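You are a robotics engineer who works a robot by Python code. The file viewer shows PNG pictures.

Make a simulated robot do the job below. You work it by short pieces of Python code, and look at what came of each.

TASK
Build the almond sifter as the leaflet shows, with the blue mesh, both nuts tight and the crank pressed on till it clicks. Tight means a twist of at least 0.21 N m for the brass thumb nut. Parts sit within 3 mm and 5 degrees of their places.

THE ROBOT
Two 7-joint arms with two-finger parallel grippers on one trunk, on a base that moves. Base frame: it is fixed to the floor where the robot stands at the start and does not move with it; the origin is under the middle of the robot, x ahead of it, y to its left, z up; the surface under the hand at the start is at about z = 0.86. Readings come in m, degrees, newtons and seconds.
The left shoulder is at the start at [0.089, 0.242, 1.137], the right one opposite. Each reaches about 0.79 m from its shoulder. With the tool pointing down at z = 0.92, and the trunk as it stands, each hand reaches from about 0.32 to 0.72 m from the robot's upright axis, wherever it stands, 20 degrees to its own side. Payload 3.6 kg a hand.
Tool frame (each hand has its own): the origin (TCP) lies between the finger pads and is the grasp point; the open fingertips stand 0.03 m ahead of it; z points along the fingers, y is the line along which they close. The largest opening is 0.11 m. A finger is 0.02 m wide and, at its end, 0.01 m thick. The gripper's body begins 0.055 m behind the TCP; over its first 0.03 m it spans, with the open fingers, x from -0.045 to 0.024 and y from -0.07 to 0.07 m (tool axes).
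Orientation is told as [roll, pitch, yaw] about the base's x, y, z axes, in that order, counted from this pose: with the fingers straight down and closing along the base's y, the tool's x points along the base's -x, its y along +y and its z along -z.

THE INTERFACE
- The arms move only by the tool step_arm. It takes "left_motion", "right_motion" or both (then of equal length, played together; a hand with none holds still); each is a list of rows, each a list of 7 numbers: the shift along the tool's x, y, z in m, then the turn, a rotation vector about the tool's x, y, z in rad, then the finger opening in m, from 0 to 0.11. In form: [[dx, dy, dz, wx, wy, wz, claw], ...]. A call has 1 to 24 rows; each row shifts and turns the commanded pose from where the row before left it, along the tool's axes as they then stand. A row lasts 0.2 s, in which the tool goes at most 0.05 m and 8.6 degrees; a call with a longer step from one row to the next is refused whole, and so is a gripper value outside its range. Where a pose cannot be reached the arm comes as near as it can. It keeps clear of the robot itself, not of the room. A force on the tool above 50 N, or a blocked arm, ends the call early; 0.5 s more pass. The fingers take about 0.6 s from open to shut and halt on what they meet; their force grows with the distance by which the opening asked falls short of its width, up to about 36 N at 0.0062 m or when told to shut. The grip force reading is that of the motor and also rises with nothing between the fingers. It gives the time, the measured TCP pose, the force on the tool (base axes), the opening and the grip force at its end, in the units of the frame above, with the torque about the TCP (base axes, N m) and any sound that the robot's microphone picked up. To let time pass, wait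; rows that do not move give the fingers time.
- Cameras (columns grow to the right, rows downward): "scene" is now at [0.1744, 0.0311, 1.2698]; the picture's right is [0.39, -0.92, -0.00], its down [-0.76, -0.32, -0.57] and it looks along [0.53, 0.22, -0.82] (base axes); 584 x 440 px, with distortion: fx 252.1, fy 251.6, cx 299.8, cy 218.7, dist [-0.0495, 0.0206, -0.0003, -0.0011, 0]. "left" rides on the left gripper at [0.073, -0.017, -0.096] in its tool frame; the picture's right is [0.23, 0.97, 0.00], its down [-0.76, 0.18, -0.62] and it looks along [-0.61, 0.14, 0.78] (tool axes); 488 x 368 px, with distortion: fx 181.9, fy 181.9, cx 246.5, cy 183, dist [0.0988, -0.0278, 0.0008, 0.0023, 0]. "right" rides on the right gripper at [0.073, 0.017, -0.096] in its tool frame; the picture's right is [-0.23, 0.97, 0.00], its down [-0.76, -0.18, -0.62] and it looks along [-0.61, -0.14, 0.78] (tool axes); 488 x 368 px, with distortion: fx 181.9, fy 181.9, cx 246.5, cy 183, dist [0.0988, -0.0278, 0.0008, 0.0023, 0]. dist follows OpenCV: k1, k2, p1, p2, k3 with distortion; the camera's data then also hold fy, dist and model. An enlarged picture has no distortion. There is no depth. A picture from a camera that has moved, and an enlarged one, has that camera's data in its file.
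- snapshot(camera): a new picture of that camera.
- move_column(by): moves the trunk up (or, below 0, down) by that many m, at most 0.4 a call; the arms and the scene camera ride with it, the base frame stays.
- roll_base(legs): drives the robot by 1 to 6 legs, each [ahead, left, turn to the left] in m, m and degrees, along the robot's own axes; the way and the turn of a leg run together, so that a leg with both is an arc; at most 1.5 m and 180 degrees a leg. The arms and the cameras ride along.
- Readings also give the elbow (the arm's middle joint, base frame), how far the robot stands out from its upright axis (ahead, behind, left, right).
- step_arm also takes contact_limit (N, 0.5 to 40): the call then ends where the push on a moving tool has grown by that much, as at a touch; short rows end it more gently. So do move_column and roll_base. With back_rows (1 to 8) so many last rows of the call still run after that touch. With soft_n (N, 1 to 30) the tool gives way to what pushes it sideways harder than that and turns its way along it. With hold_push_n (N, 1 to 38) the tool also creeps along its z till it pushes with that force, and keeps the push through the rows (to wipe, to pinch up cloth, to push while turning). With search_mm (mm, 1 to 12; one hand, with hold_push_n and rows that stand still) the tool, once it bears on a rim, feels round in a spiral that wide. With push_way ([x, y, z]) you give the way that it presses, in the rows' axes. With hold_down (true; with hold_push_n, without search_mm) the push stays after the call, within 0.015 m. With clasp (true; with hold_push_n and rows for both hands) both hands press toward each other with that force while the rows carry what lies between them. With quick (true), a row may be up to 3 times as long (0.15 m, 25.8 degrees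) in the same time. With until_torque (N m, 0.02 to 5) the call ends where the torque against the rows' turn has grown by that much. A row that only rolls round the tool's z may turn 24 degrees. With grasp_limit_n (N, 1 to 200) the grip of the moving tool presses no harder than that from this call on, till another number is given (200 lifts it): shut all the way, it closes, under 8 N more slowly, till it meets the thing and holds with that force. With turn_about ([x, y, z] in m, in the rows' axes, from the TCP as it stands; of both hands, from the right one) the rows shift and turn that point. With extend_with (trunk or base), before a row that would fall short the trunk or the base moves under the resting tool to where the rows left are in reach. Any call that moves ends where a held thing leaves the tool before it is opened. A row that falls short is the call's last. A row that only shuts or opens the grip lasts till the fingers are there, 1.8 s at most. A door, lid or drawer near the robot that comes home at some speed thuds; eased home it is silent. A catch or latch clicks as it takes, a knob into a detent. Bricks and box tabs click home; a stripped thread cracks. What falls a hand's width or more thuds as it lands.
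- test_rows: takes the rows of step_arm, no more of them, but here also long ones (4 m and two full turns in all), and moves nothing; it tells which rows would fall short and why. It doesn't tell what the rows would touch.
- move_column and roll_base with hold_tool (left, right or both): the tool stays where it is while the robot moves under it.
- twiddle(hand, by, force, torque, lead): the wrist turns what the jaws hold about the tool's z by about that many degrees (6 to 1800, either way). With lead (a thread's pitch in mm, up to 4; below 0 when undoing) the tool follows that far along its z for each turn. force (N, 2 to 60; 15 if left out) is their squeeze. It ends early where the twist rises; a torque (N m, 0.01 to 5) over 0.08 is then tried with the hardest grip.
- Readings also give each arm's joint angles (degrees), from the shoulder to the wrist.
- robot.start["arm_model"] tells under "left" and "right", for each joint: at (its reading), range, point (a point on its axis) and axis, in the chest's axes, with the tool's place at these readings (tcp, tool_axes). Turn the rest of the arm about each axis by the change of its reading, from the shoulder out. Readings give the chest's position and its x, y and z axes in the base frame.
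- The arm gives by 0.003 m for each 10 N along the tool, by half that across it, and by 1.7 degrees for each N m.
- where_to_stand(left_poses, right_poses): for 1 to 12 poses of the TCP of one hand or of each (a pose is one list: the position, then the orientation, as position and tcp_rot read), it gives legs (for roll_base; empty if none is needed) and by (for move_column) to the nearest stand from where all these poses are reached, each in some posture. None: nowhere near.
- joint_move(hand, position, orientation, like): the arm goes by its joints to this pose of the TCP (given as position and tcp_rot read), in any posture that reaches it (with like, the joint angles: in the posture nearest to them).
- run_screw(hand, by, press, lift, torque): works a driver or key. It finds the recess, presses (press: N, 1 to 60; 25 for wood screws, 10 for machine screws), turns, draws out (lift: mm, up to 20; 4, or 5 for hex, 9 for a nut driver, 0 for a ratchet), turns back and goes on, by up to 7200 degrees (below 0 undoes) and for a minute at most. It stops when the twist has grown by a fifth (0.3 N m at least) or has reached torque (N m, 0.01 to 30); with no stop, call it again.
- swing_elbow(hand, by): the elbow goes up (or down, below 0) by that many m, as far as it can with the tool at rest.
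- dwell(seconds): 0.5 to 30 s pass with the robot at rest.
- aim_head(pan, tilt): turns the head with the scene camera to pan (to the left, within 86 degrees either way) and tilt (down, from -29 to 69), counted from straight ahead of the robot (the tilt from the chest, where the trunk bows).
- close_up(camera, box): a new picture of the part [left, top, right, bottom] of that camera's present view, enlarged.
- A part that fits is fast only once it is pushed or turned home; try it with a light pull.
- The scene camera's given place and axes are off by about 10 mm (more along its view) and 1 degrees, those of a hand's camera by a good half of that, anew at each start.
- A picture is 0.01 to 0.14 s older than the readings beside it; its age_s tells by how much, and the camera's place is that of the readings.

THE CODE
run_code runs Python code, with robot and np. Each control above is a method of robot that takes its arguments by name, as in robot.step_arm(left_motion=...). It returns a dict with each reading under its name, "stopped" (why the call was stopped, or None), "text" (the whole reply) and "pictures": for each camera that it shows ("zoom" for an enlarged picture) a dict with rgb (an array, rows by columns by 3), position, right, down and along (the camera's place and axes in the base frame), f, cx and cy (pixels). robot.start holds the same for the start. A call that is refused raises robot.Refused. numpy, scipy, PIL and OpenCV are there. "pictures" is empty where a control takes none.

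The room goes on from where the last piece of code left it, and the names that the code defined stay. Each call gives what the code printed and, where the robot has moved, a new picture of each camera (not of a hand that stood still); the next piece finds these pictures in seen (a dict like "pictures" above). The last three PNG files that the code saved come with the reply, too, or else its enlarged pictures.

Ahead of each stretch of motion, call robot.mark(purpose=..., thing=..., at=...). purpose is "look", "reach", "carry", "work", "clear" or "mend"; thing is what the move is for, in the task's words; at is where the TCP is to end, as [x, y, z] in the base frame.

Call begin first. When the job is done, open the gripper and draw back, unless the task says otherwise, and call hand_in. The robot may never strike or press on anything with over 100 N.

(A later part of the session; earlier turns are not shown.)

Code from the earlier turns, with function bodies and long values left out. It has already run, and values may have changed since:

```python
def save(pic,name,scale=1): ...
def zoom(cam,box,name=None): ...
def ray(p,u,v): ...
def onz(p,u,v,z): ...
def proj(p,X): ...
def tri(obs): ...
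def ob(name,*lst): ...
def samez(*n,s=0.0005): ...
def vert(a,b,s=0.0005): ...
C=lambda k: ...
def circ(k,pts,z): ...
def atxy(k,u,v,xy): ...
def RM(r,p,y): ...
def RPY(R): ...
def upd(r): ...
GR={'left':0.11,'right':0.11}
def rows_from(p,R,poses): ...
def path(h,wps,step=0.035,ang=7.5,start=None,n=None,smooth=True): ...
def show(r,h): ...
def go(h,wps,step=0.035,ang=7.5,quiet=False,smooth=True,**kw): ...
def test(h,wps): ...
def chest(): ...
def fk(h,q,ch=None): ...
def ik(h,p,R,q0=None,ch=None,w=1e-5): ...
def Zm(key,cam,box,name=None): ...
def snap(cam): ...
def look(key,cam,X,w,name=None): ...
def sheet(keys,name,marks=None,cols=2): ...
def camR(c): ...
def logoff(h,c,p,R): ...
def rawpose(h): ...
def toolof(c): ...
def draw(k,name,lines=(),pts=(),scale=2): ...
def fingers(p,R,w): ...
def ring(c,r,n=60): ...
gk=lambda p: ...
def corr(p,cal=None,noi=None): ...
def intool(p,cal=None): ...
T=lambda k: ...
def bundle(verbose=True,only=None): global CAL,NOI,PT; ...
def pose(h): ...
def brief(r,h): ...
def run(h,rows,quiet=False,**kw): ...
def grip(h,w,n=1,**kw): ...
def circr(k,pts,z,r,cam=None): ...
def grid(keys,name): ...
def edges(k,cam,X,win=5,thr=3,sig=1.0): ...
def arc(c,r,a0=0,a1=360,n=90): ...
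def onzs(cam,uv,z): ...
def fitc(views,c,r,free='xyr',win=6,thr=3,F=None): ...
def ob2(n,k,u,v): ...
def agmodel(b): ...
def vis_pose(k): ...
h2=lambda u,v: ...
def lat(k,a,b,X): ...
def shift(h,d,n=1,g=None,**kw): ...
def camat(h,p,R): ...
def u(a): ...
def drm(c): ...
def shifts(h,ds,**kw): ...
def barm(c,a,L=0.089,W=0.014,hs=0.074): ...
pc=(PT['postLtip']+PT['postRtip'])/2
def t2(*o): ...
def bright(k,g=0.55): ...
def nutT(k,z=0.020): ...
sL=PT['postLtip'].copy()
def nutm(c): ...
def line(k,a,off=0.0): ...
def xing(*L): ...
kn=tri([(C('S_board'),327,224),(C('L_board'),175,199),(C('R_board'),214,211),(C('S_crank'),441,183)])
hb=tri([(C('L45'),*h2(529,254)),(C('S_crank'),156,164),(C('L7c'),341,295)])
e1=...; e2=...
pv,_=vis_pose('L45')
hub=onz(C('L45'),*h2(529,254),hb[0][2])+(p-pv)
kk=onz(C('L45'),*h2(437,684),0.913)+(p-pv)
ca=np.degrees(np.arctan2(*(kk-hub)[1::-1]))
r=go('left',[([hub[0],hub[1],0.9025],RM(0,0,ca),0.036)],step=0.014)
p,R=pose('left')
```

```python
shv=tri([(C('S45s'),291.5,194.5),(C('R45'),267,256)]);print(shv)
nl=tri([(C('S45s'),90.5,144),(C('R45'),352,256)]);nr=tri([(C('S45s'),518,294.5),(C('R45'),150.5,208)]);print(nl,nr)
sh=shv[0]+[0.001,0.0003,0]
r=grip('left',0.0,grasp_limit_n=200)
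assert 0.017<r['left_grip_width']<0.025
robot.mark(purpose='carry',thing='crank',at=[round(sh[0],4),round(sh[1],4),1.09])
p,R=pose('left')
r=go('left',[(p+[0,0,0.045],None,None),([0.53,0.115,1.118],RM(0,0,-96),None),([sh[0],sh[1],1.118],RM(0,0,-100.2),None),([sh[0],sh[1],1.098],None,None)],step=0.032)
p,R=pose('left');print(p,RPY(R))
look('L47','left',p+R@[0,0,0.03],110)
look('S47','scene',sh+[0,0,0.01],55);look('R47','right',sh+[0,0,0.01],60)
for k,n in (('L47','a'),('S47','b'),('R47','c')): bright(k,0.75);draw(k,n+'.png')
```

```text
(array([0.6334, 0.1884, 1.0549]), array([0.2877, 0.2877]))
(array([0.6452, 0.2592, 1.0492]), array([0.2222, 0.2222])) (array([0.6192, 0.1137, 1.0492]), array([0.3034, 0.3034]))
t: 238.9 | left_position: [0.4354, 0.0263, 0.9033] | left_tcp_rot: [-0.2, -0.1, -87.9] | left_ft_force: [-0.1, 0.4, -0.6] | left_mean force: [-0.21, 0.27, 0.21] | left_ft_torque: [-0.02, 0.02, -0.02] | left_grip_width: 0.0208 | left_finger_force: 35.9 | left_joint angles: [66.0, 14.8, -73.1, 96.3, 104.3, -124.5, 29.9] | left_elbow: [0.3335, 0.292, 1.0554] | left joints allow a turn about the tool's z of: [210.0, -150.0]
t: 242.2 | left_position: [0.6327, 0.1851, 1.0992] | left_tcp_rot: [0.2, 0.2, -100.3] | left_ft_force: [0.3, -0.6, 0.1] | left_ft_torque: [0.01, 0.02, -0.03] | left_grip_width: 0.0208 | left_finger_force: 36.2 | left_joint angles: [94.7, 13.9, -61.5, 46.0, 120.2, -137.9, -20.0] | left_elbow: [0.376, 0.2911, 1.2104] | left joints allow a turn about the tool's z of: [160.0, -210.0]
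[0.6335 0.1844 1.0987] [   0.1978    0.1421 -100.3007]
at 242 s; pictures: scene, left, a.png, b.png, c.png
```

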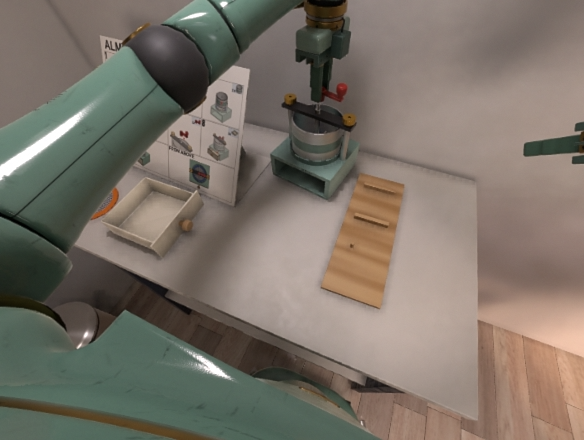

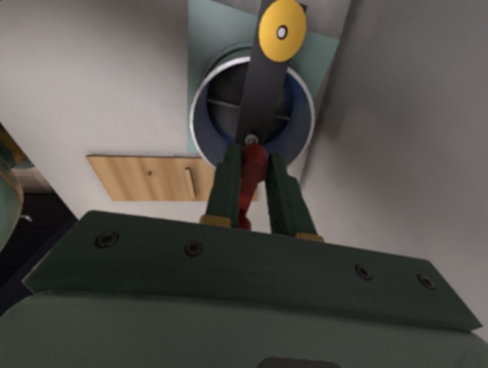

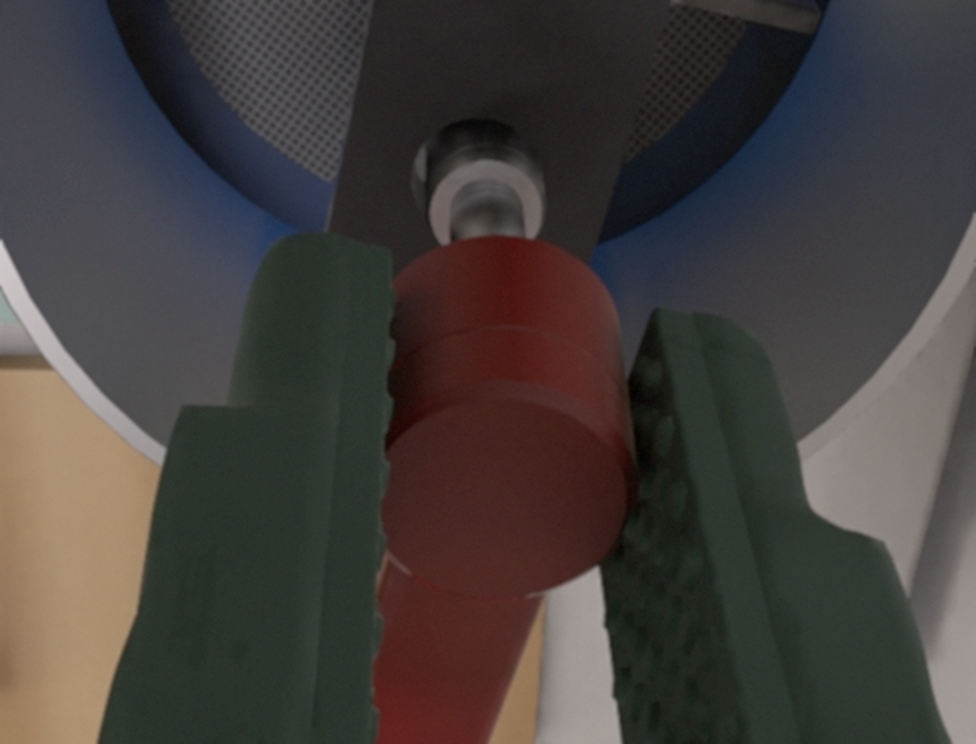

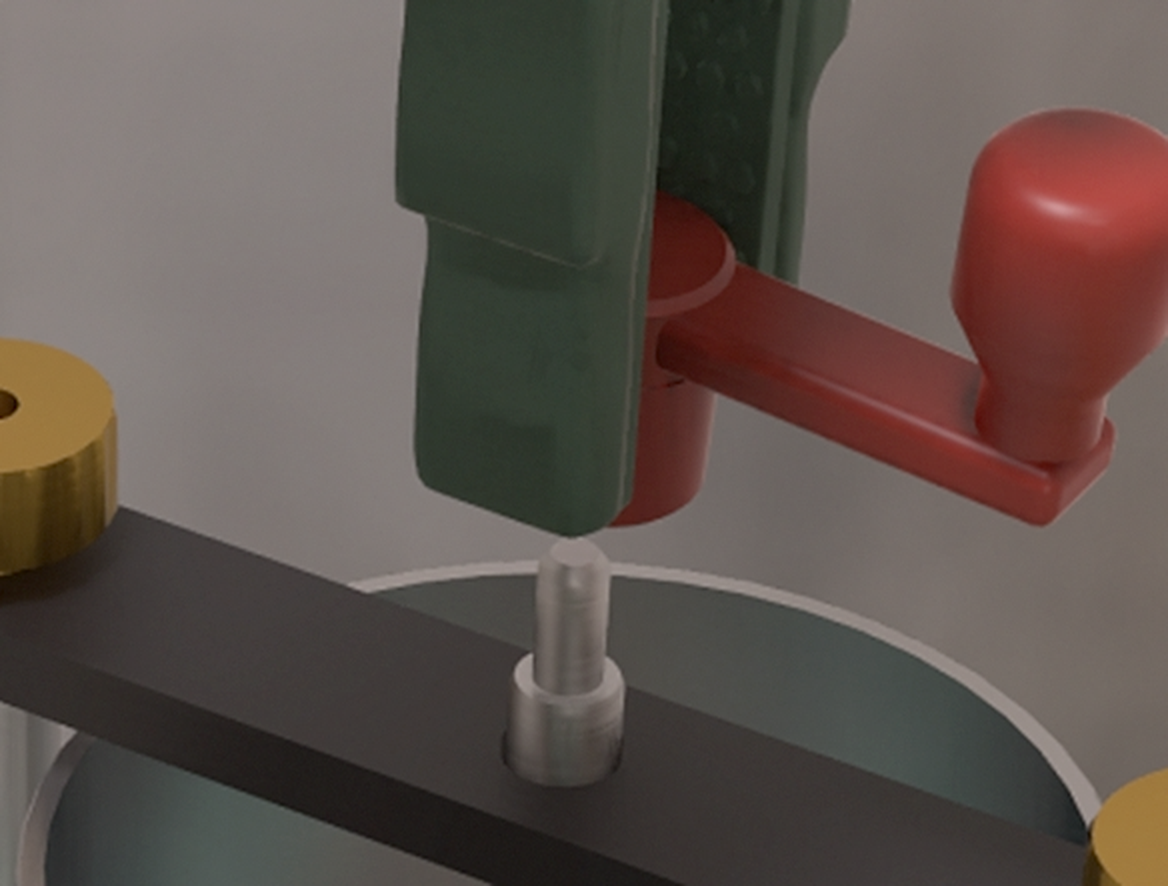

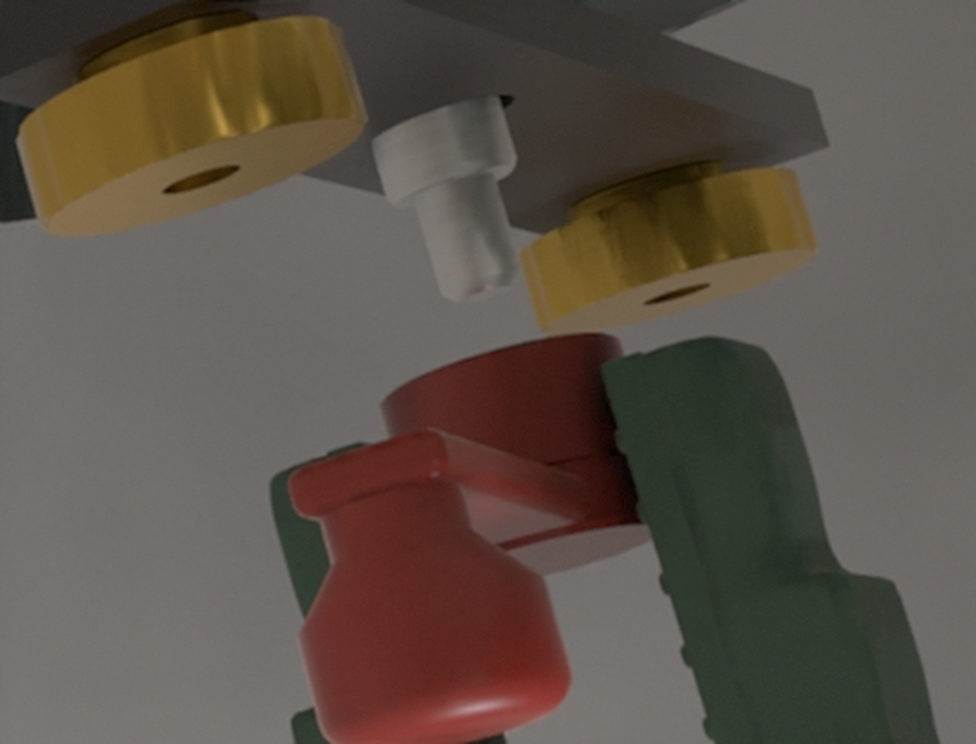

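```python
st=xing(line('S47',(574,552)),line('S47',(568,676)),line('R47',(481,294)),line('R47',(452,182)))
a=lat('R47',(381,408),(620,344),st+[0,-0.004]);rr=a[2]/2;print(rr)
hu=xing(line('S47',(708,470),rr),line('S47',(716,395),rr),line('R47',(381,408)),line('R47',(620,344)))
e=hu-st;print(st,e,atxy('R47',*h2(500,376),hu),atxy('R47',*h2(481,294),st))
a=lat('L47',(428,208),(546,208),st);b=lat('L47',(382,497),(630,497),st);print(b[0]-a[0],e@a[1])
assert np.linalg.norm(e)<0.007
r=shifts('left',[[-e[0]/2,-e[1]/2,-0.0012]]*2)
p,R=pose('left');print(p,RPY(R))
look('L48','left',p+R@[0,0,0.03],110)
look('S48','scene',sh+[0,0,0.01],55);look('R48','right',sh+[0,0,0.01],60)
for k,n in (('L48','a'),('S48','b'),('R48','c')): bright(k,0.75);draw(k,n+'.png')
```

```text
0.010755078959458318
[0.6326 0.1883] [-0.0007 -0.0028] [0.632  0.1855 1.066 ] [0.6328 0.1882 1.0555]
-7.639981696881096e-05 -0.001074955617791001
t: 243.1 | left_position: [0.6338, 0.1895, 1.0979] | left_tcp_rot: [0.3, 0.3, -100.3] | left_ft_force: [0.5, 0.2, -0.9] | left_ft_torque: [-0.01, -0.02, -0.03] | left_grip_width: 0.0208 | left_finger_force: 35.9 | left_joint angles: [94.5, 14.0, -61.3, 45.8, 119.6, -137.5, -20.7] | left_elbow: [0.3754, 0.2939, 1.2116] | left joints allow a turn about the tool's z of: [160.0, -210.0]
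[0.6339 0.1889 1.0972] [   0.2079    0.2623 -100.2859]
at 243 s; pictures: scene, left, a.png, b.png, c.png
```

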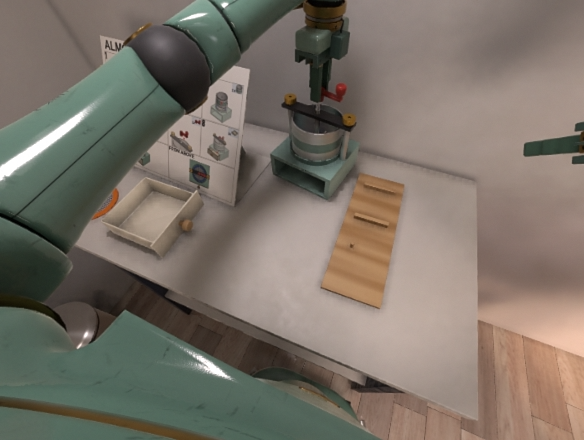

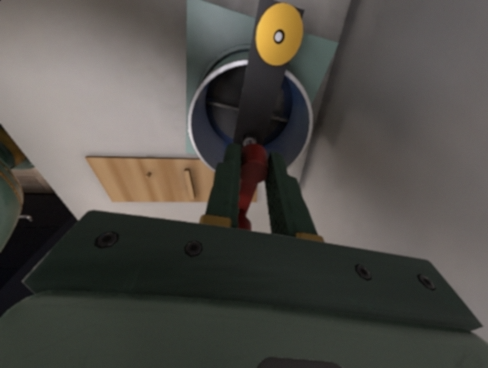

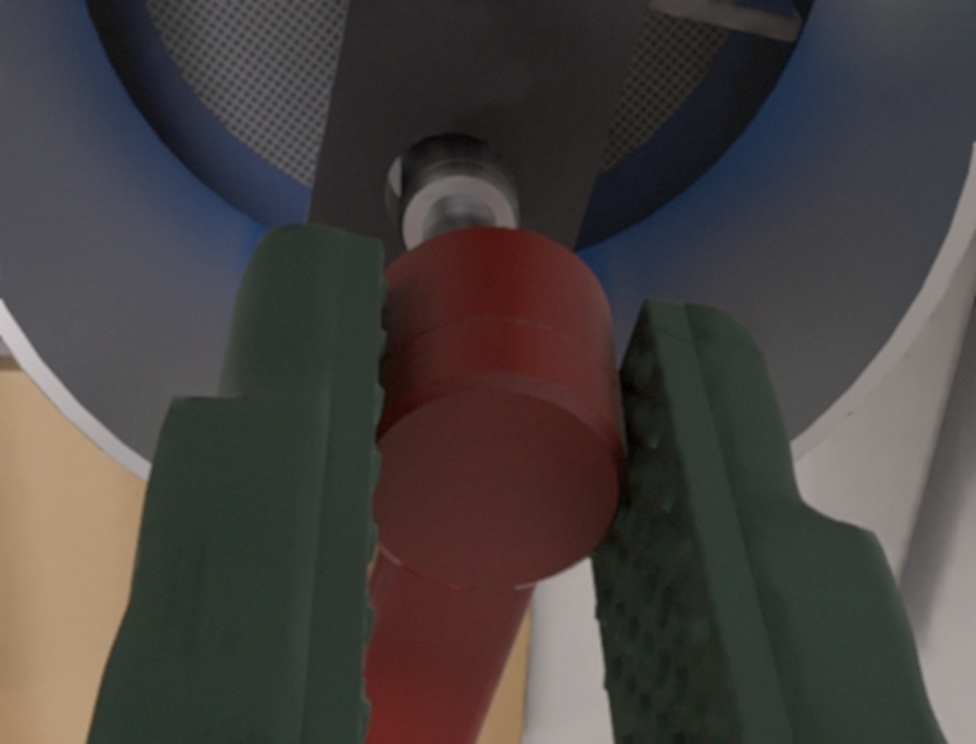

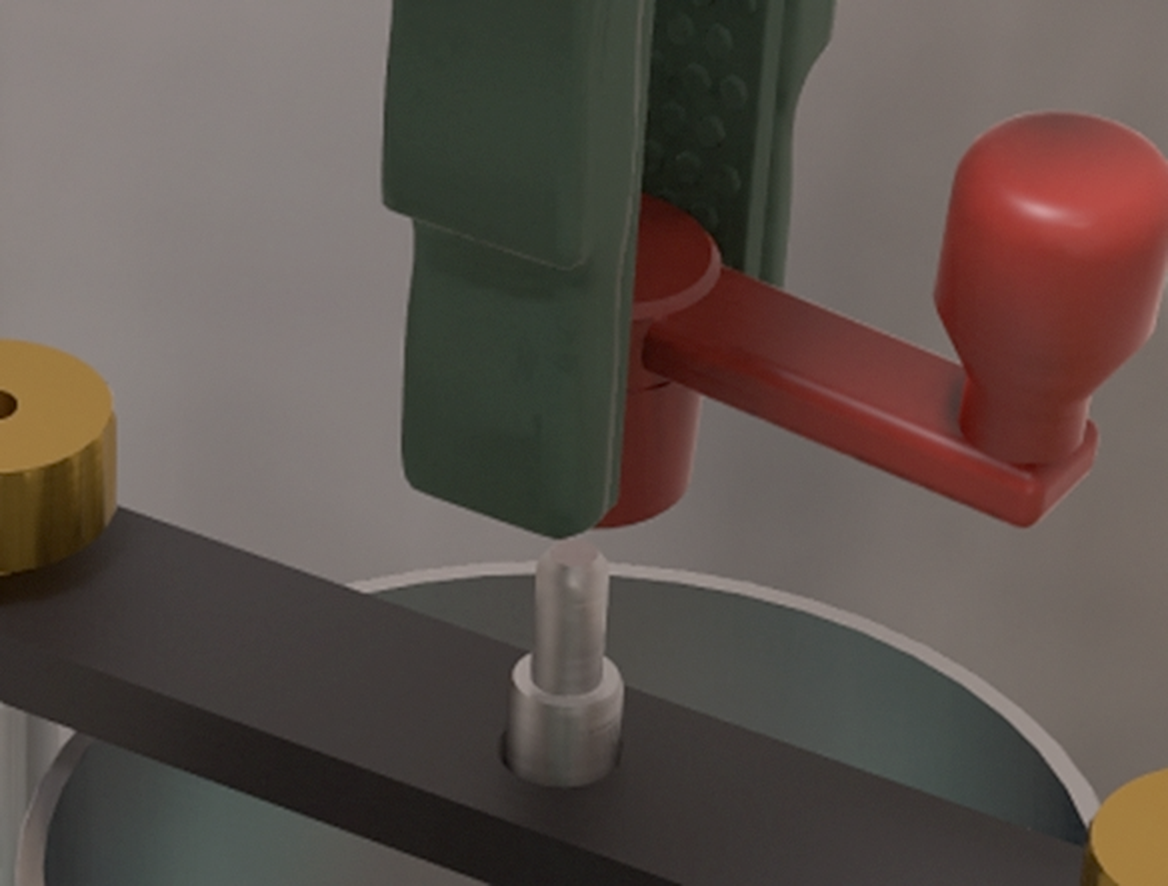

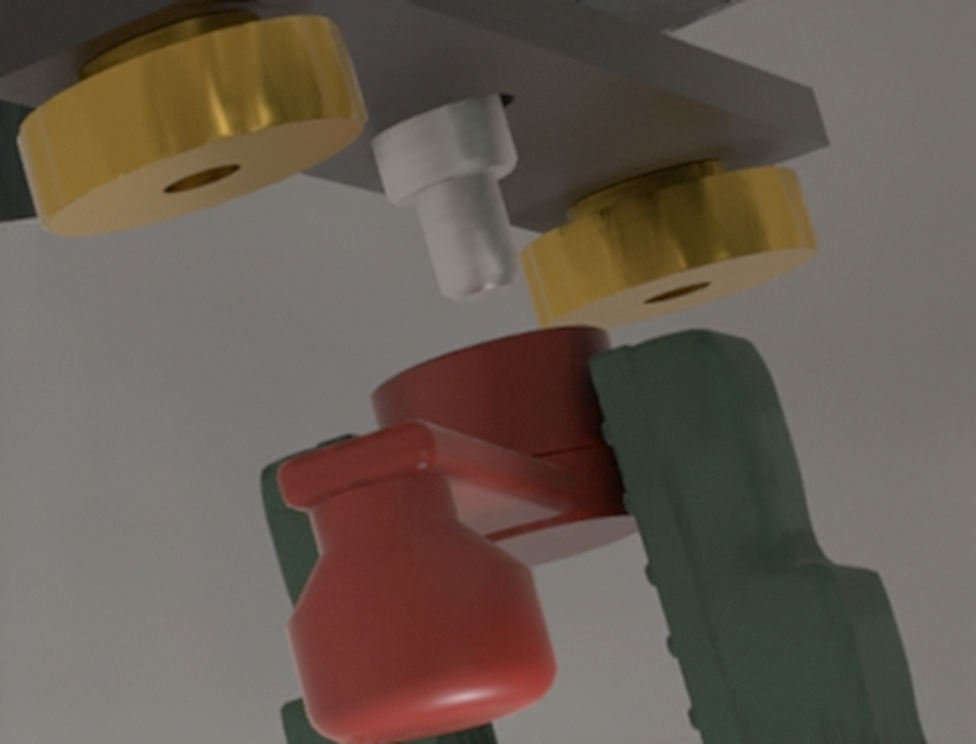

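```python
st=xing(line('S48',(573,552)),line('S48',(567,676)),line('R48',(481,293)),line('R48',(452,181)))
hu=xing(line('S48',(694,470),rr),line('S48',(702,397),rr),line('R48',(371,400)),line('R48',(608,337)))
e=hu-st;print(st,e,atxy('R48',*h2(489,368),hu))
a=lat('L48',(401,222),(520,222),st);b=lat('L48',(375,488),(623,488),st);print(b[0]-a[0],a[1],e@a[1])
for k in ('L47','L48'):
    print(fitc([(k,-70,45)],[-0.0005,0,0.0345],0.0108,'xy',win=6,thr=1,F=T),fitc([(k,130,215)],[-0.0005,0,0.0135],0.0102,'xy',win=6,thr=0.6,F=T))
s=onz(T('L48'),*h2(460,226),p[2]-1.0412);print('shaft in tool',s,R@-s)
```

```text
[0.6328 0.1883] [ 0.001 -0.001] [0.6338 0.1874 1.0642]
0.001961014688938686 [0.9946 0.1036] 0.0008704083002592948
(array([ 0.0006, -0.0001,  0.0345,  0.0108]), [89], 0.13) (array([-0.0009,  0.0001,  0.0135,  0.0102]), [88], 0.05)
(array([ 0.0006, -0.0001,  0.0345,  0.0108]), [88], 0.09) (array([-0.001 ,  0.0002,  0.0135,  0.0102]), [88], 0.13)
shaft in tool [ 0.0002 -0.0021  0.056 ] [ 0.0018 -0.0008  0.056 ]
at 243 s; pictures: none, as the robot has not moved
```

```python
r=shifts('left',[[-0.0011,0.0006,-0.002],[0,0,-0.002],[0,0,-0.0015]])
p,R=pose('left');print(p,RPY(R))
look('L49','left',p+R@[0,0,0.03],110)
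look('S49','scene',sh+[0,0,0.01],55);look('R49','right',sh+[0,0,0.01],60)
for k,n in (('L49','a'),('S49','b'),('R49','c')): bright(k,0.75);draw(k,n+'.png')
```

```text
t: 244.0 | left_position: [0.6344, 0.1894, 1.0914] | left_tcp_rot: [0.2, 0.3, -100.3] | left_ft_force: [-0.3, -0.3, -0.5] | left_ft_torque: [0.0, -0.05, -0.01] | left_grip_width: 0.0208 | left_finger_force: 35.8 | left_joint angles: [93.8, 14.3, -61.3, 46.4, 119.1, -137.0, -20.9] | left_elbow: [0.3737, 0.2935, 1.208] | left joints allow a turn about the tool's z of: [160.0, -210.0]
[0.6347 0.1895 1.0912] [   0.2063    0.2592 -100.3052]
at 244 s; pictures: scene, left, a.png, b.png, c.png
```

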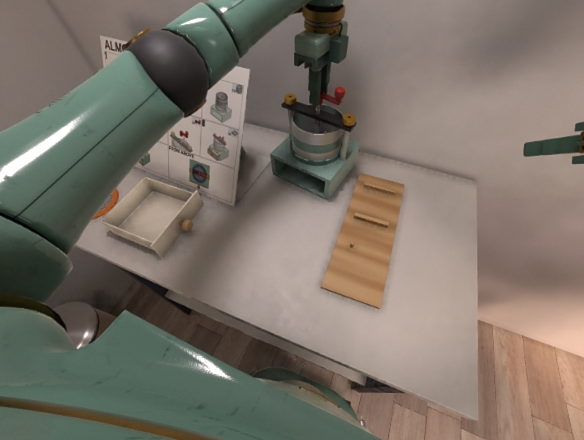

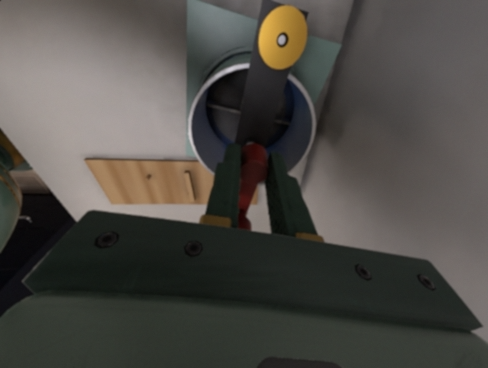

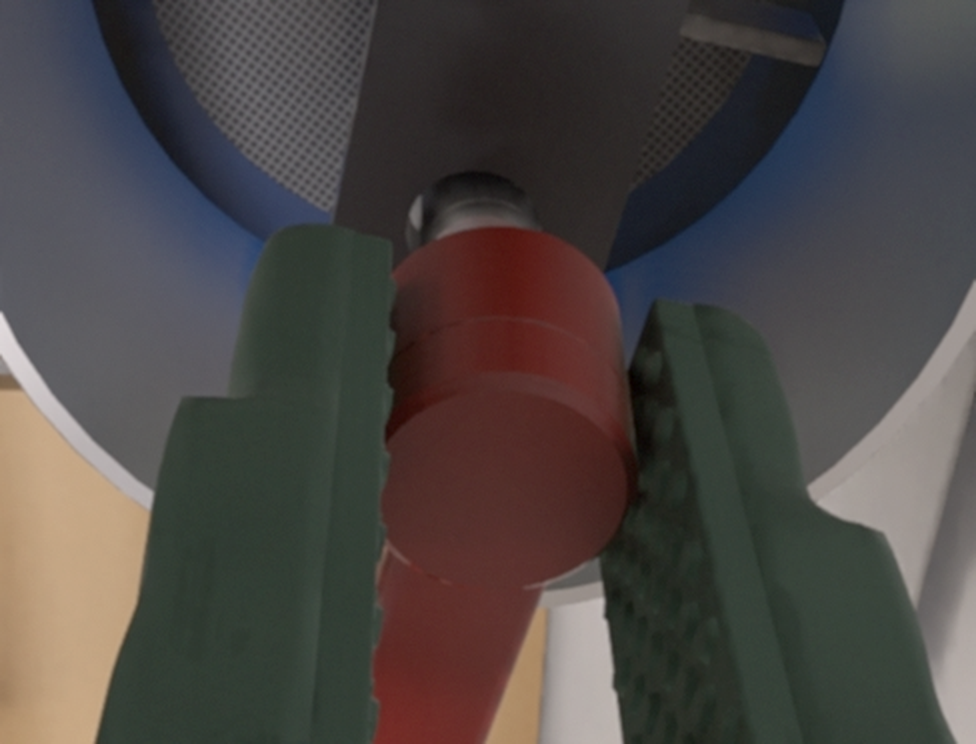

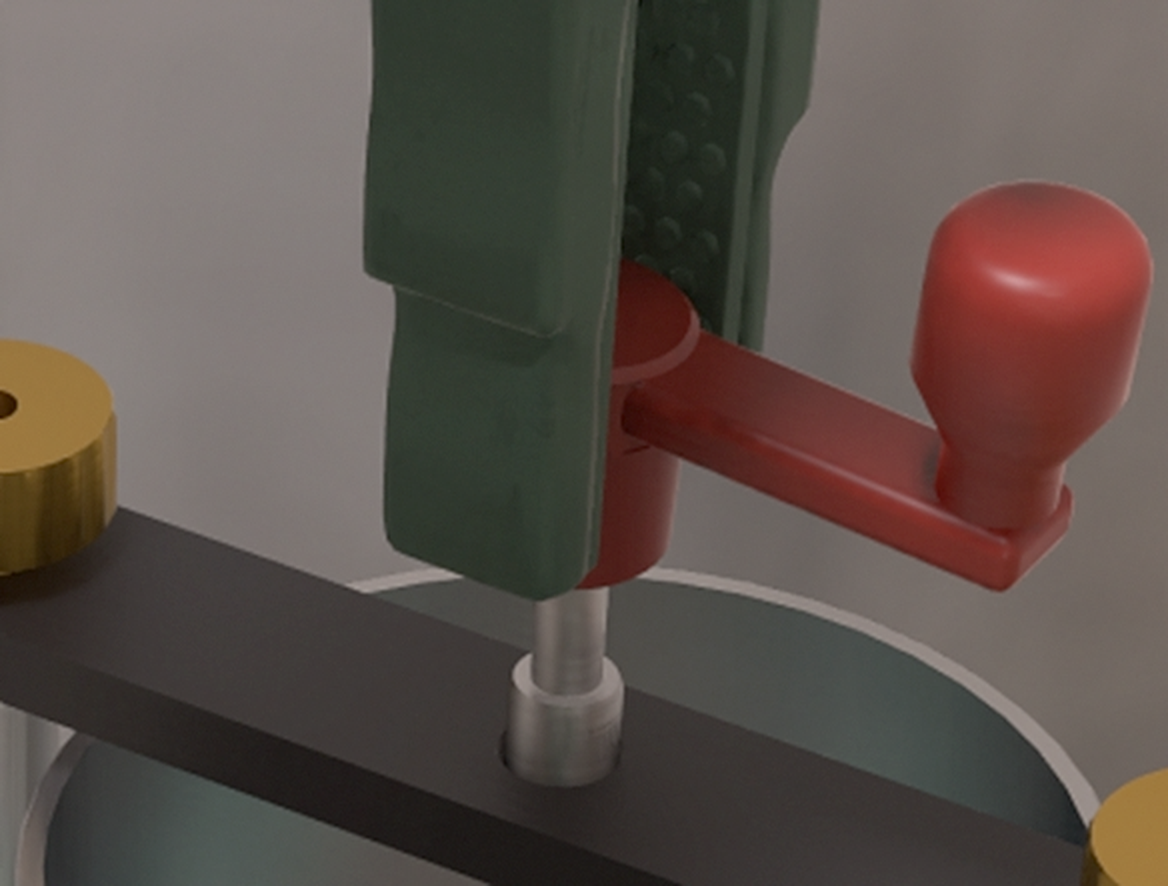

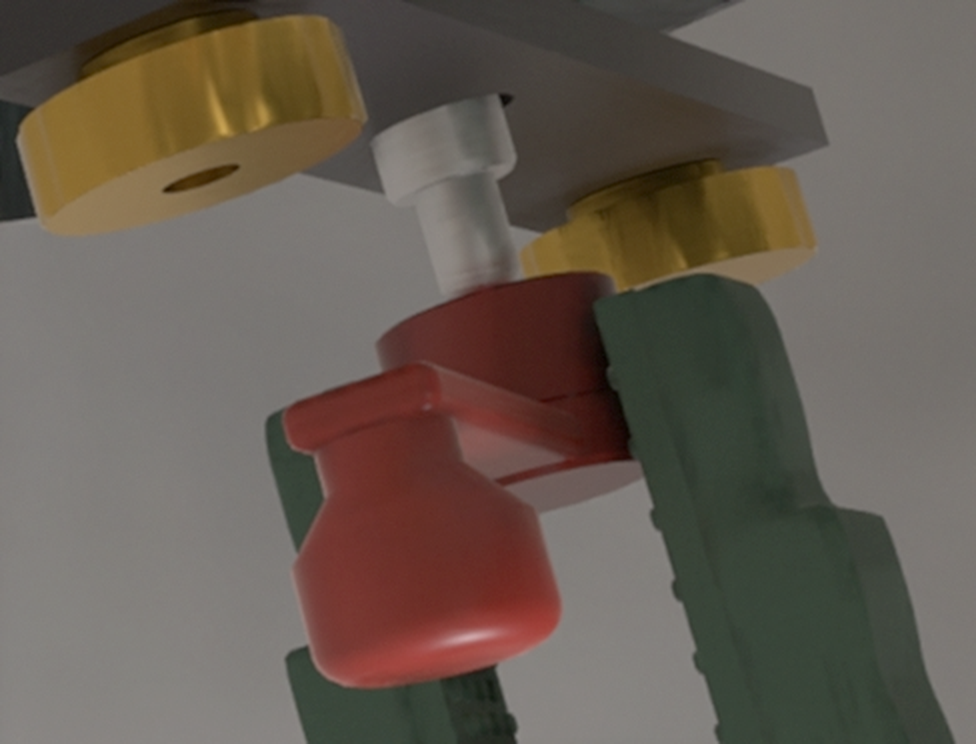

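```python
hu=xing(line('S49',(671,530),rr),line('S49',(679,460),rr),line('R49',(376,347)),line('R49',(613,282)))
e=hu-st;print(e,atxy('R49',*h2(494,314),hu))
assert np.linalg.norm(e)<0.001
robot.mark(purpose='work',thing='crank',at=[0.634,0.189,1.075])
r=shifts('left',[[0,0,-0.002]]*10,contact_limit=6)
p,R=pose('left');print(p,RPY(R))
look('S50','scene',sh+[0,0,0.0],55);look('R50','right',sh+[0,0,0.0],60)
for k,n in (('S50','b'),('R50','c')): bright(k,0.75);draw(k,n+'.png',scale=1)
```

```text
[-0.0003  0.0006] [0.6325 0.1889 1.058 ]
t: 246.6 | left_position: [0.6329, 0.1892, 1.076] | left_tcp_rot: [0.0, -0.1, -100.5] | left_ft_force: [-0.9, -1.6, 0.4] | left_ft_torque: [-0.16, 0.05, -0.02] | left_grip_width: 0.0208 | left_finger_force: 36.0 | left_joint angles: [91.9, 15.0, -60.9, 47.8, 117.3, -135.0, -21.9] | left_elbow: [0.3706, 0.3005, 1.1953] | left joints allow a turn about the tool's z of: [160.0, -210.0] | heard: snap | stopped in row 10 (left hand): the force on the tool changed by as much as was asked; the commanded pose now lies on the row's line, as far along as the tool got
[0.6332 0.1889 1.0764] [   0.1572   -0.2273 -100.4027]
at 247 s; pictures: scene, left, b.png, c.png
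```

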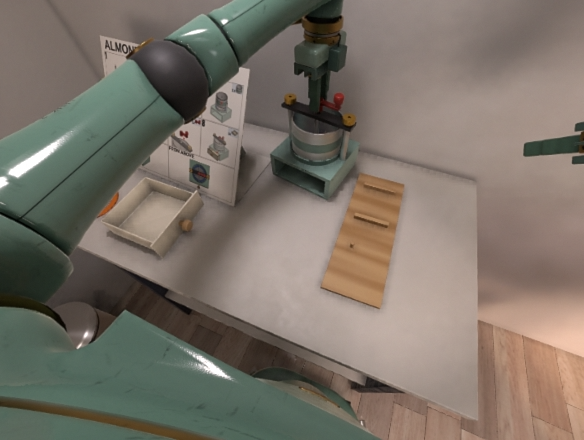

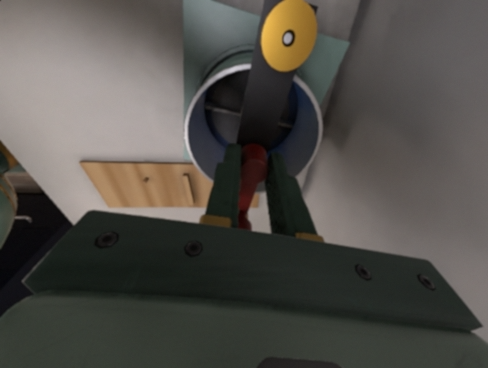

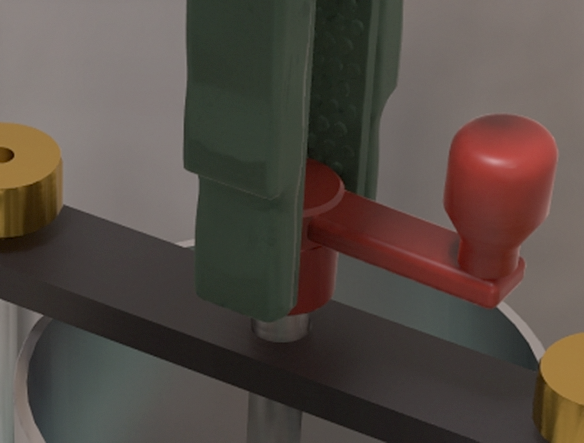

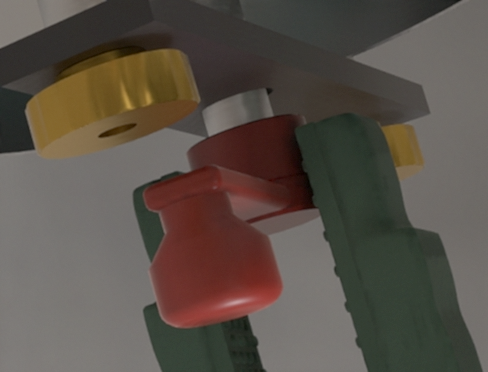

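```python
r=run('left',[[0,0,0.001,0,0,0,0.0]]*3+[[0,0,0,0,0,0,0.0]]*2)
look('S51','scene',sh+[0,0,-0.035],70);look('R51','right',sh+[0,0,0.0],60);Zm('L51','left',[190,60,320,158])
r=run('left',[[0,0,-0.002,0,0,0,0.0]]*3+[[0,0,0,0,0,0,0.0]]*2)
look('S52','scene',sh+[0,0,-0.035],70);look('R52','right',sh+[0,0,0.0],60);Zm('L52','left',[190,60,320,158])
for k in ('S51','S52','R51','R52','L51','L52'): bright(k,0.7)
grid(['S51','S52'],'a.png');grid(['R51','R52'],'b.png');grid(['L51','L52'],'c.png')
```

```text
t: 247.7 | left_position: [0.633, 0.1895, 1.076] | left_tcp_rot: [0.0, -0.1, -100.5] | left_ft_force: [0.2, -1.3, 5.9] | left_mean force: [0.55, -2.25, 5.37] | left_ft_torque: [-0.13, 0.12, 0.02] | left_grip_width: 0.0208 | left_finger_force: 35.8 | left_joint angles: [91.9, 14.9, -60.8, 47.5, 117.2, -134.9, -22.1] | left_elbow: [0.373, 0.2958, 1.1997] | left joints allow a turn about the tool's z of: [160.0, -210.0]
t: 248.8 | left_position: [0.6323, 0.1901, 1.0795] | left_tcp_rot: [-0.1, -0.1, -100.5] | left_ft_force: [-0.9, -2.6, -1.5] | left_mean force: [-1.12, -2.06, -1.2] | left_ft_torque: [-0.18, 0.09, -0.03] | left_grip_width: 0.0208 | left_finger_force: 35.8 | left_joint angles: [92.3, 14.8, -60.9, 47.2, 117.7, -135.5, -21.9] | left_elbow: [0.3727, 0.2973, 1.1987] | left joints allow a turn about the tool's z of: [160.0, -210.0]
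at 249 s; pictures: scene, left, a.png, b.png, c.png
```

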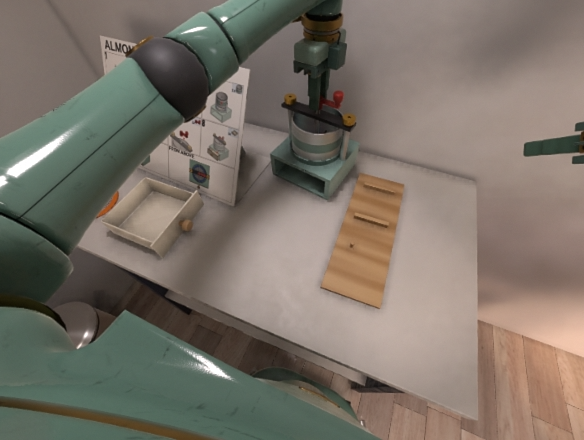

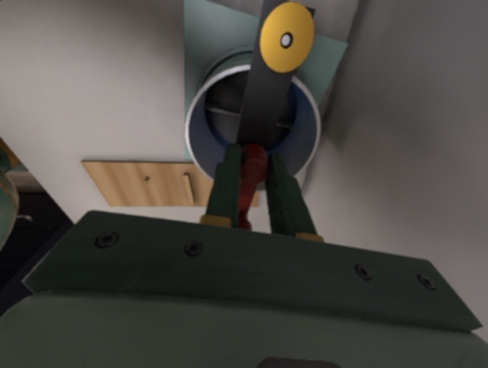

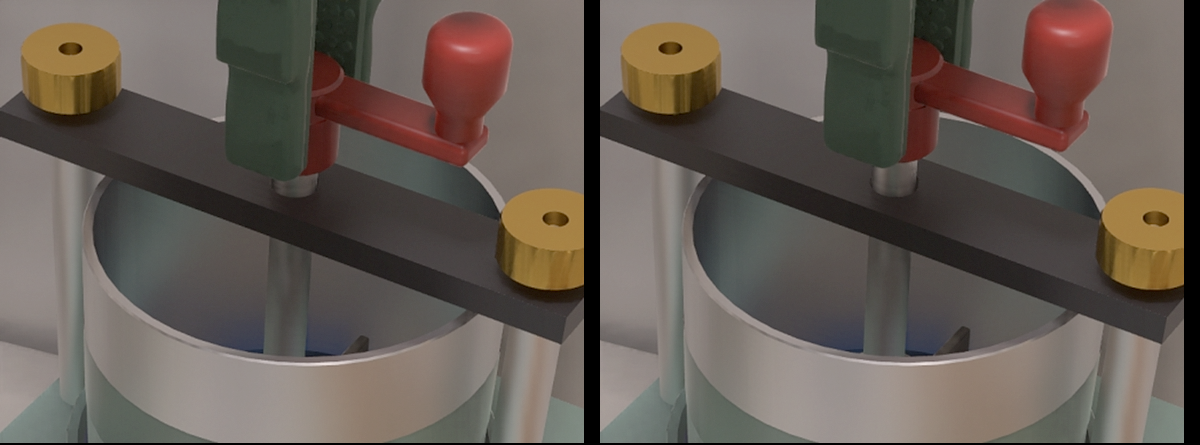

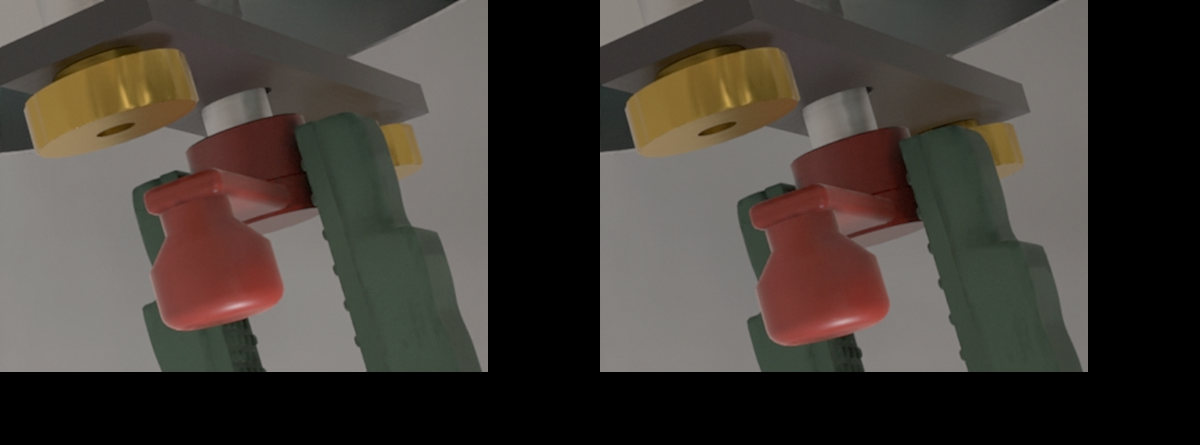

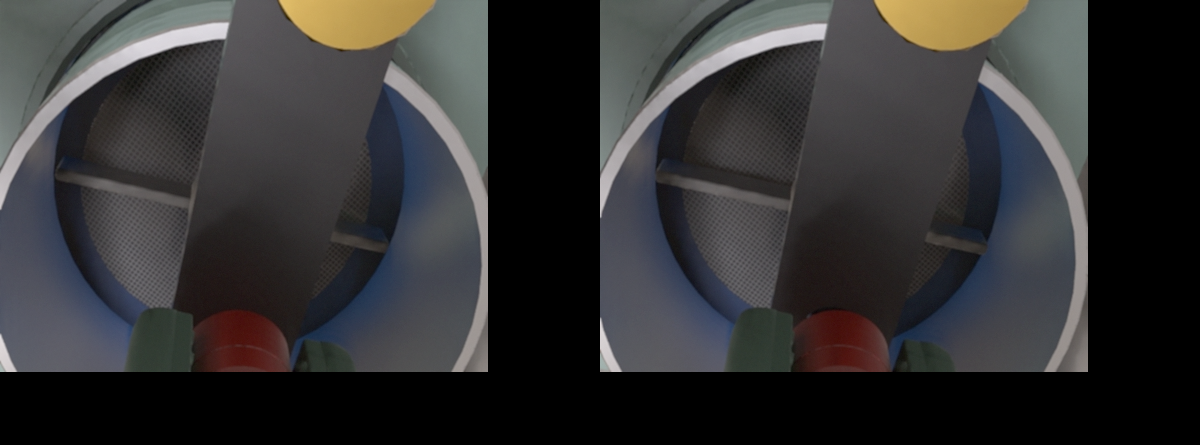

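```python
r=run('left',[[-0.0003,0,0.002,0,0,0,0.0],[0,0,0.0017,0,0,0,0.0]])
robot.mark(purpose='clear',thing='crank',at=[0.615,0.193,1.115])
grip('left',0.038,quiet=True)
p,R=pose('left')
r=go('left',[(p+[0,0,0.03],None,None),([0.615,0.193,1.118],None,None)],step=0.022)
look('S53d','scene',[0.33,0.46,0.89],125);look('S53o','scene',[0.556,0.2,0.895],80)
bright('S53o',0.7)
draw('S53d','a.png');draw('S53o','b.png')
look('R53','right',sh+[0,0,-0.01],90,'c.png')
```

```text
t: 249.4 | left_position: [0.6325, 0.1901, 1.0777] | left_tcp_rot: [0.2, 0.1, -100.4] | left_ft_force: [-0.3, -1.4, 0.3] | left_ft_torque: [-0.1, 0.0, -0.01] | left_grip_width: 0.0208 | left_finger_force: 36.4 | left_joint angles: [91.9, 15.1, -60.9, 48.1, 117.3, -135.1, -21.6] | left_elbow: [0.373, 0.2999, 1.1975] | left joints allow a turn about the tool's z of: [160.0, -210.0]
t: 251.4 | left_position: [0.6163, 0.1927, 1.1179] | left_tcp_rot: [0.0, 0.4, -100.3] | left_ft_force: [0.1, -1.0, -0.3] | left_ft_torque: [-0.02, -0.01, -0.01] | left_grip_width: 0.0377 | left_finger_force: 0.1 | left_joint angles: [96.2, 18.3, -64.0, 54.2, 128.8, -142.5, -12.0] | left_elbow: [0.3693, 0.3163, 1.2191] | left joints allow a turn about the tool's z of: [170.0, -210.0]
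at 251 s; pictures: scene, left, a.png, b.png, c.png
```

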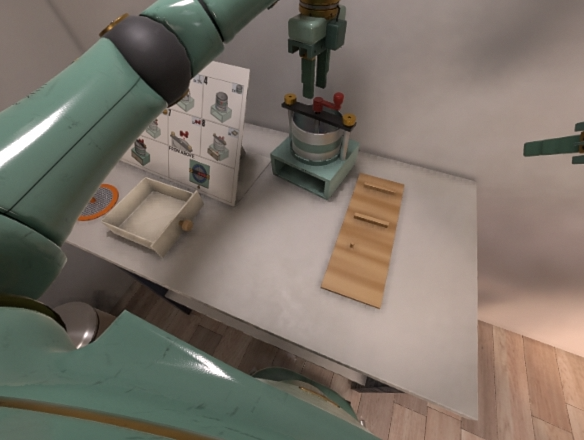

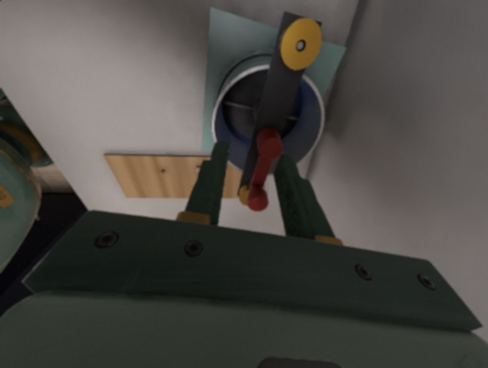

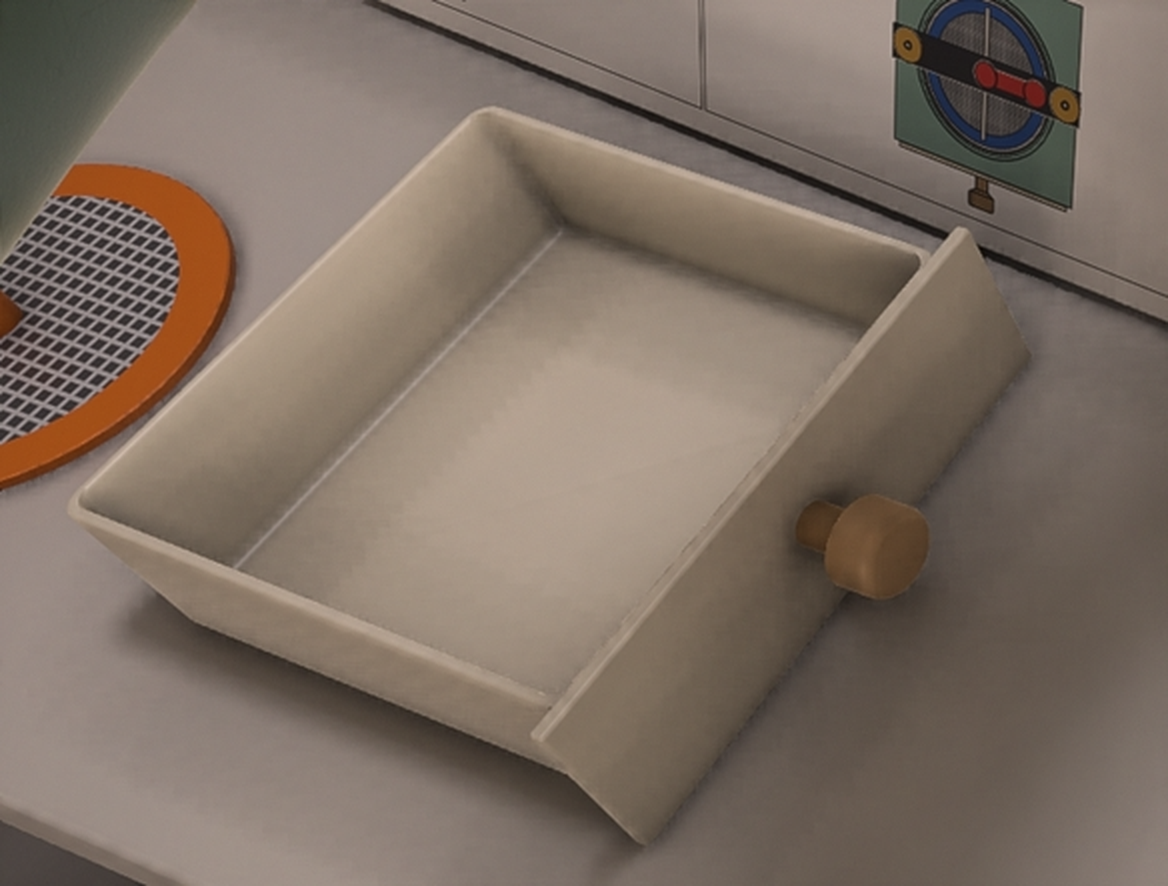

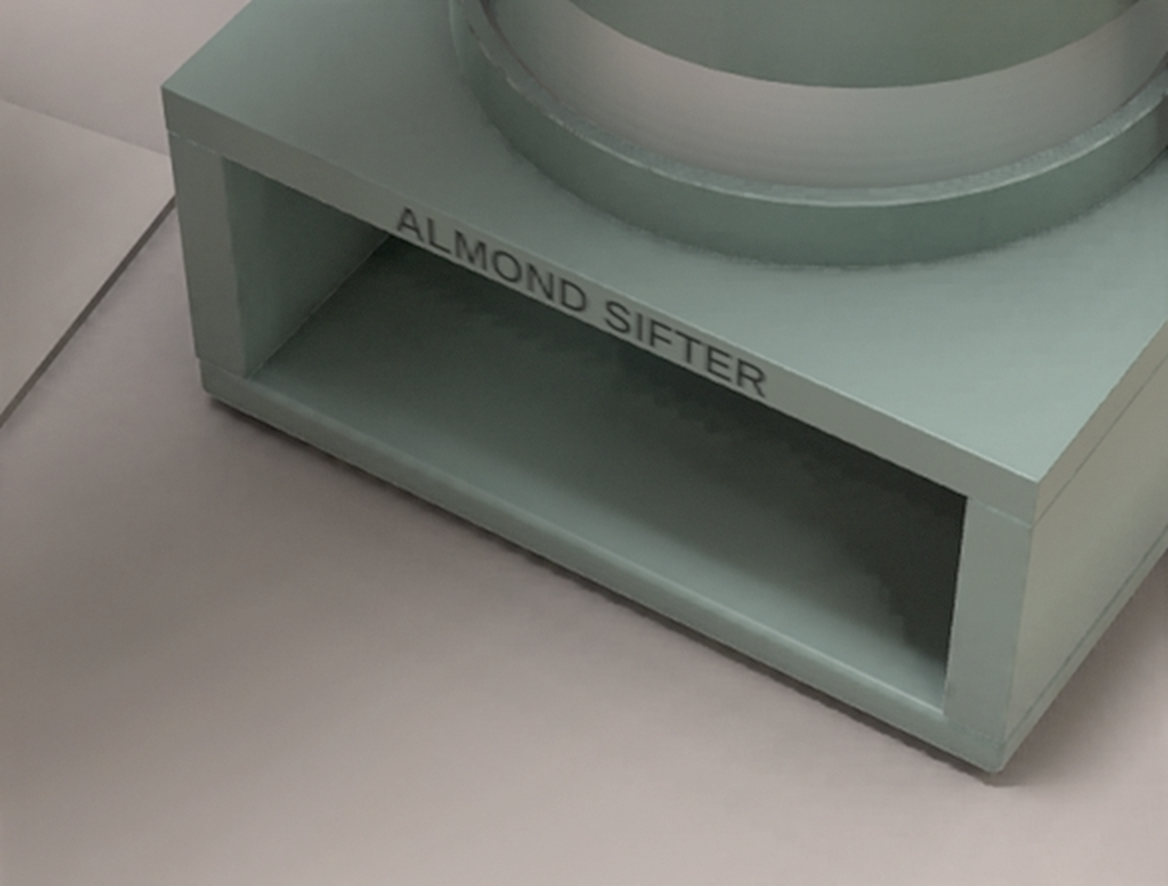

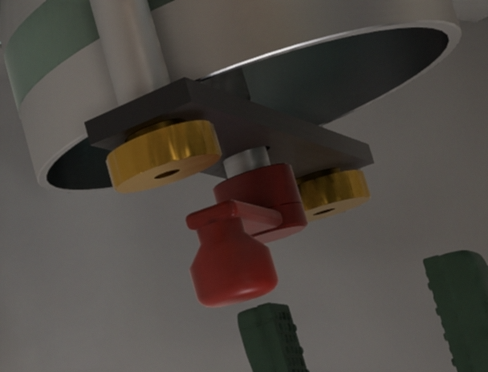

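```python
def onplane(cam,uv,X,n):
    o,d=ray(cam,*uv);return o+d*np.dot(np.array(X)-o,n)/np.dot(d,n)
zt=PT['FLtop'][2]
FL=onz(C('S53o'),*h2(162,88),zt);FR=onz(C('S53o'),*h2(1036,482),zt);print(FL,FR,PT['FLtop'],PT['FRtop'],PT['FRbot'])
ey=(FL-FR)/np.linalg.norm(FL-FR);ex=np.cross(ey,[0,0,1]);F0=(FL+FR)/2;F0[2]=0;print(F0,np.degrees(np.arctan2(ex[1],ex[0])))
for n,a in dict(TL=(223,157),TR=(966,496),BL=(248,377),BR=(944,714),botL=(204,391),botR=(996,772)).items():
    X=onplane(C('S53o'),h2(*a),FL,ex);print(n,round((X-F0)@ey,4),round(X[2],4))
print(PT['drFtop'],PT['drFbot'],PT['drBtop'],PT['drknob'])
a=onz(C('S53d'),*h2(1031,356),0.8615);b=onz(C('S53d'),*h2(644,845),0.8615);print(a,b,np.linalg.norm(a-b))
dx=(a-b)/np.linalg.norm(a-b);dy=np.cross([0,0,1],dx);D0=(a+b)/2;D0[2]=0;print(D0,np.degrees(np.arctan2(dx[1],dx[0])))
loc=lambda X:np.array([(X-D0)@dx,(X-D0)@dy,X[2]])
for n,a in dict(topfar=(967,229),topnear=(541,742),neck=(815,524)).items(): print(n,loc(onplane(C('S53d'),h2(*a),D0,dy)))
for z in (0.906,0.909,0.912):
    print(z,[loc(onz(C('S53d'),*h2(*a),z)) for a in ((488,103),(64,513),(549,711),(927,252))])
print([loc(onplane(C('S53d'),h2(*a),D0-dx*0.071,dx)) for a in ((68,513),(196,622),(549,711),(569,775))])
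print([loc(onplane(C('S53d'),h2(*a),D0+dx*0.071,dx)) for a in ((488,103),(927,252))])
print(loc(tri([(C('S53d'),*h2(490,106)),(C('L_drawer'),399,347)])[0]),loc(tri([(C('S53d'),*h2(925,253)),(C('L2_dr'),372,313),(C('L_drawer'),209,306)])[0]))
```

```text
[0.5699 0.2847 0.9345] [0.5406 0.1183 0.9345] [0.5699 0.2844 0.9345] [0.5403 0.1177 0.9347] [0.5408 0.1178 0.8626]
[0.5552 0.2015 0.    ] -9.978910915559618
TL 0.0727 0.9249
TR -0.0729 0.9248
BL 0.0725 0.873
BR -0.0736 0.8717
botL 0.0835 0.8635
botR -0.0845 0.8634
[0.411  0.398  0.9138] [0.4124 0.3983 0.8609] [0.3988 0.5408 0.9135] [0.3346 0.371  0.8887]
[0.4118 0.3966 0.8615] [0.253  0.3942 0.8615] 0.15875917727497374
[0.3324 0.3954 0.    ] 0.8956121966982477
topfar [0.0795 0.     0.9136]
topnear [-0.0791 -0.      0.9116]
neck [ 0.001  -0.      0.8869]
0.906 [array([0.0738, 0.1539, 0.906 ]), array([-0.0708,  0.1524,  0.906 ]), array([-0.0707,  0.0084,  0.906 ]), array([0.0737, 0.0113, 0.906 ])]
0.909 [array([0.072 , 0.1504, 0.909 ]), array([-0.0716,  0.1489,  0.909 ]), array([-0.0715,  0.0059,  0.909 ]), array([0.0719, 0.0087, 0.909 ])]
0.912 [array([0.0702, 0.1469, 0.912 ]), array([-0.0724,  0.1454,  0.912 ]), array([-0.0723,  0.0034,  0.912 ]), array([0.0702, 0.0062, 0.912 ])]
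[array([-0.071 ,  0.1491,  0.9081]), array([-0.071 ,  0.1489,  0.8592]), array([-0.071 ,  0.0076,  0.907 ]), array([-0.071 ,  0.0296,  0.861 ])]
[array([0.071 , 0.1485, 0.9106]), array([0.071 , 0.0074, 0.9106])]
[0.0686 0.1439 0.9139] [0.0724 0.0104 0.9078]
at 251 s; pictures: none, as the robot has not moved
```

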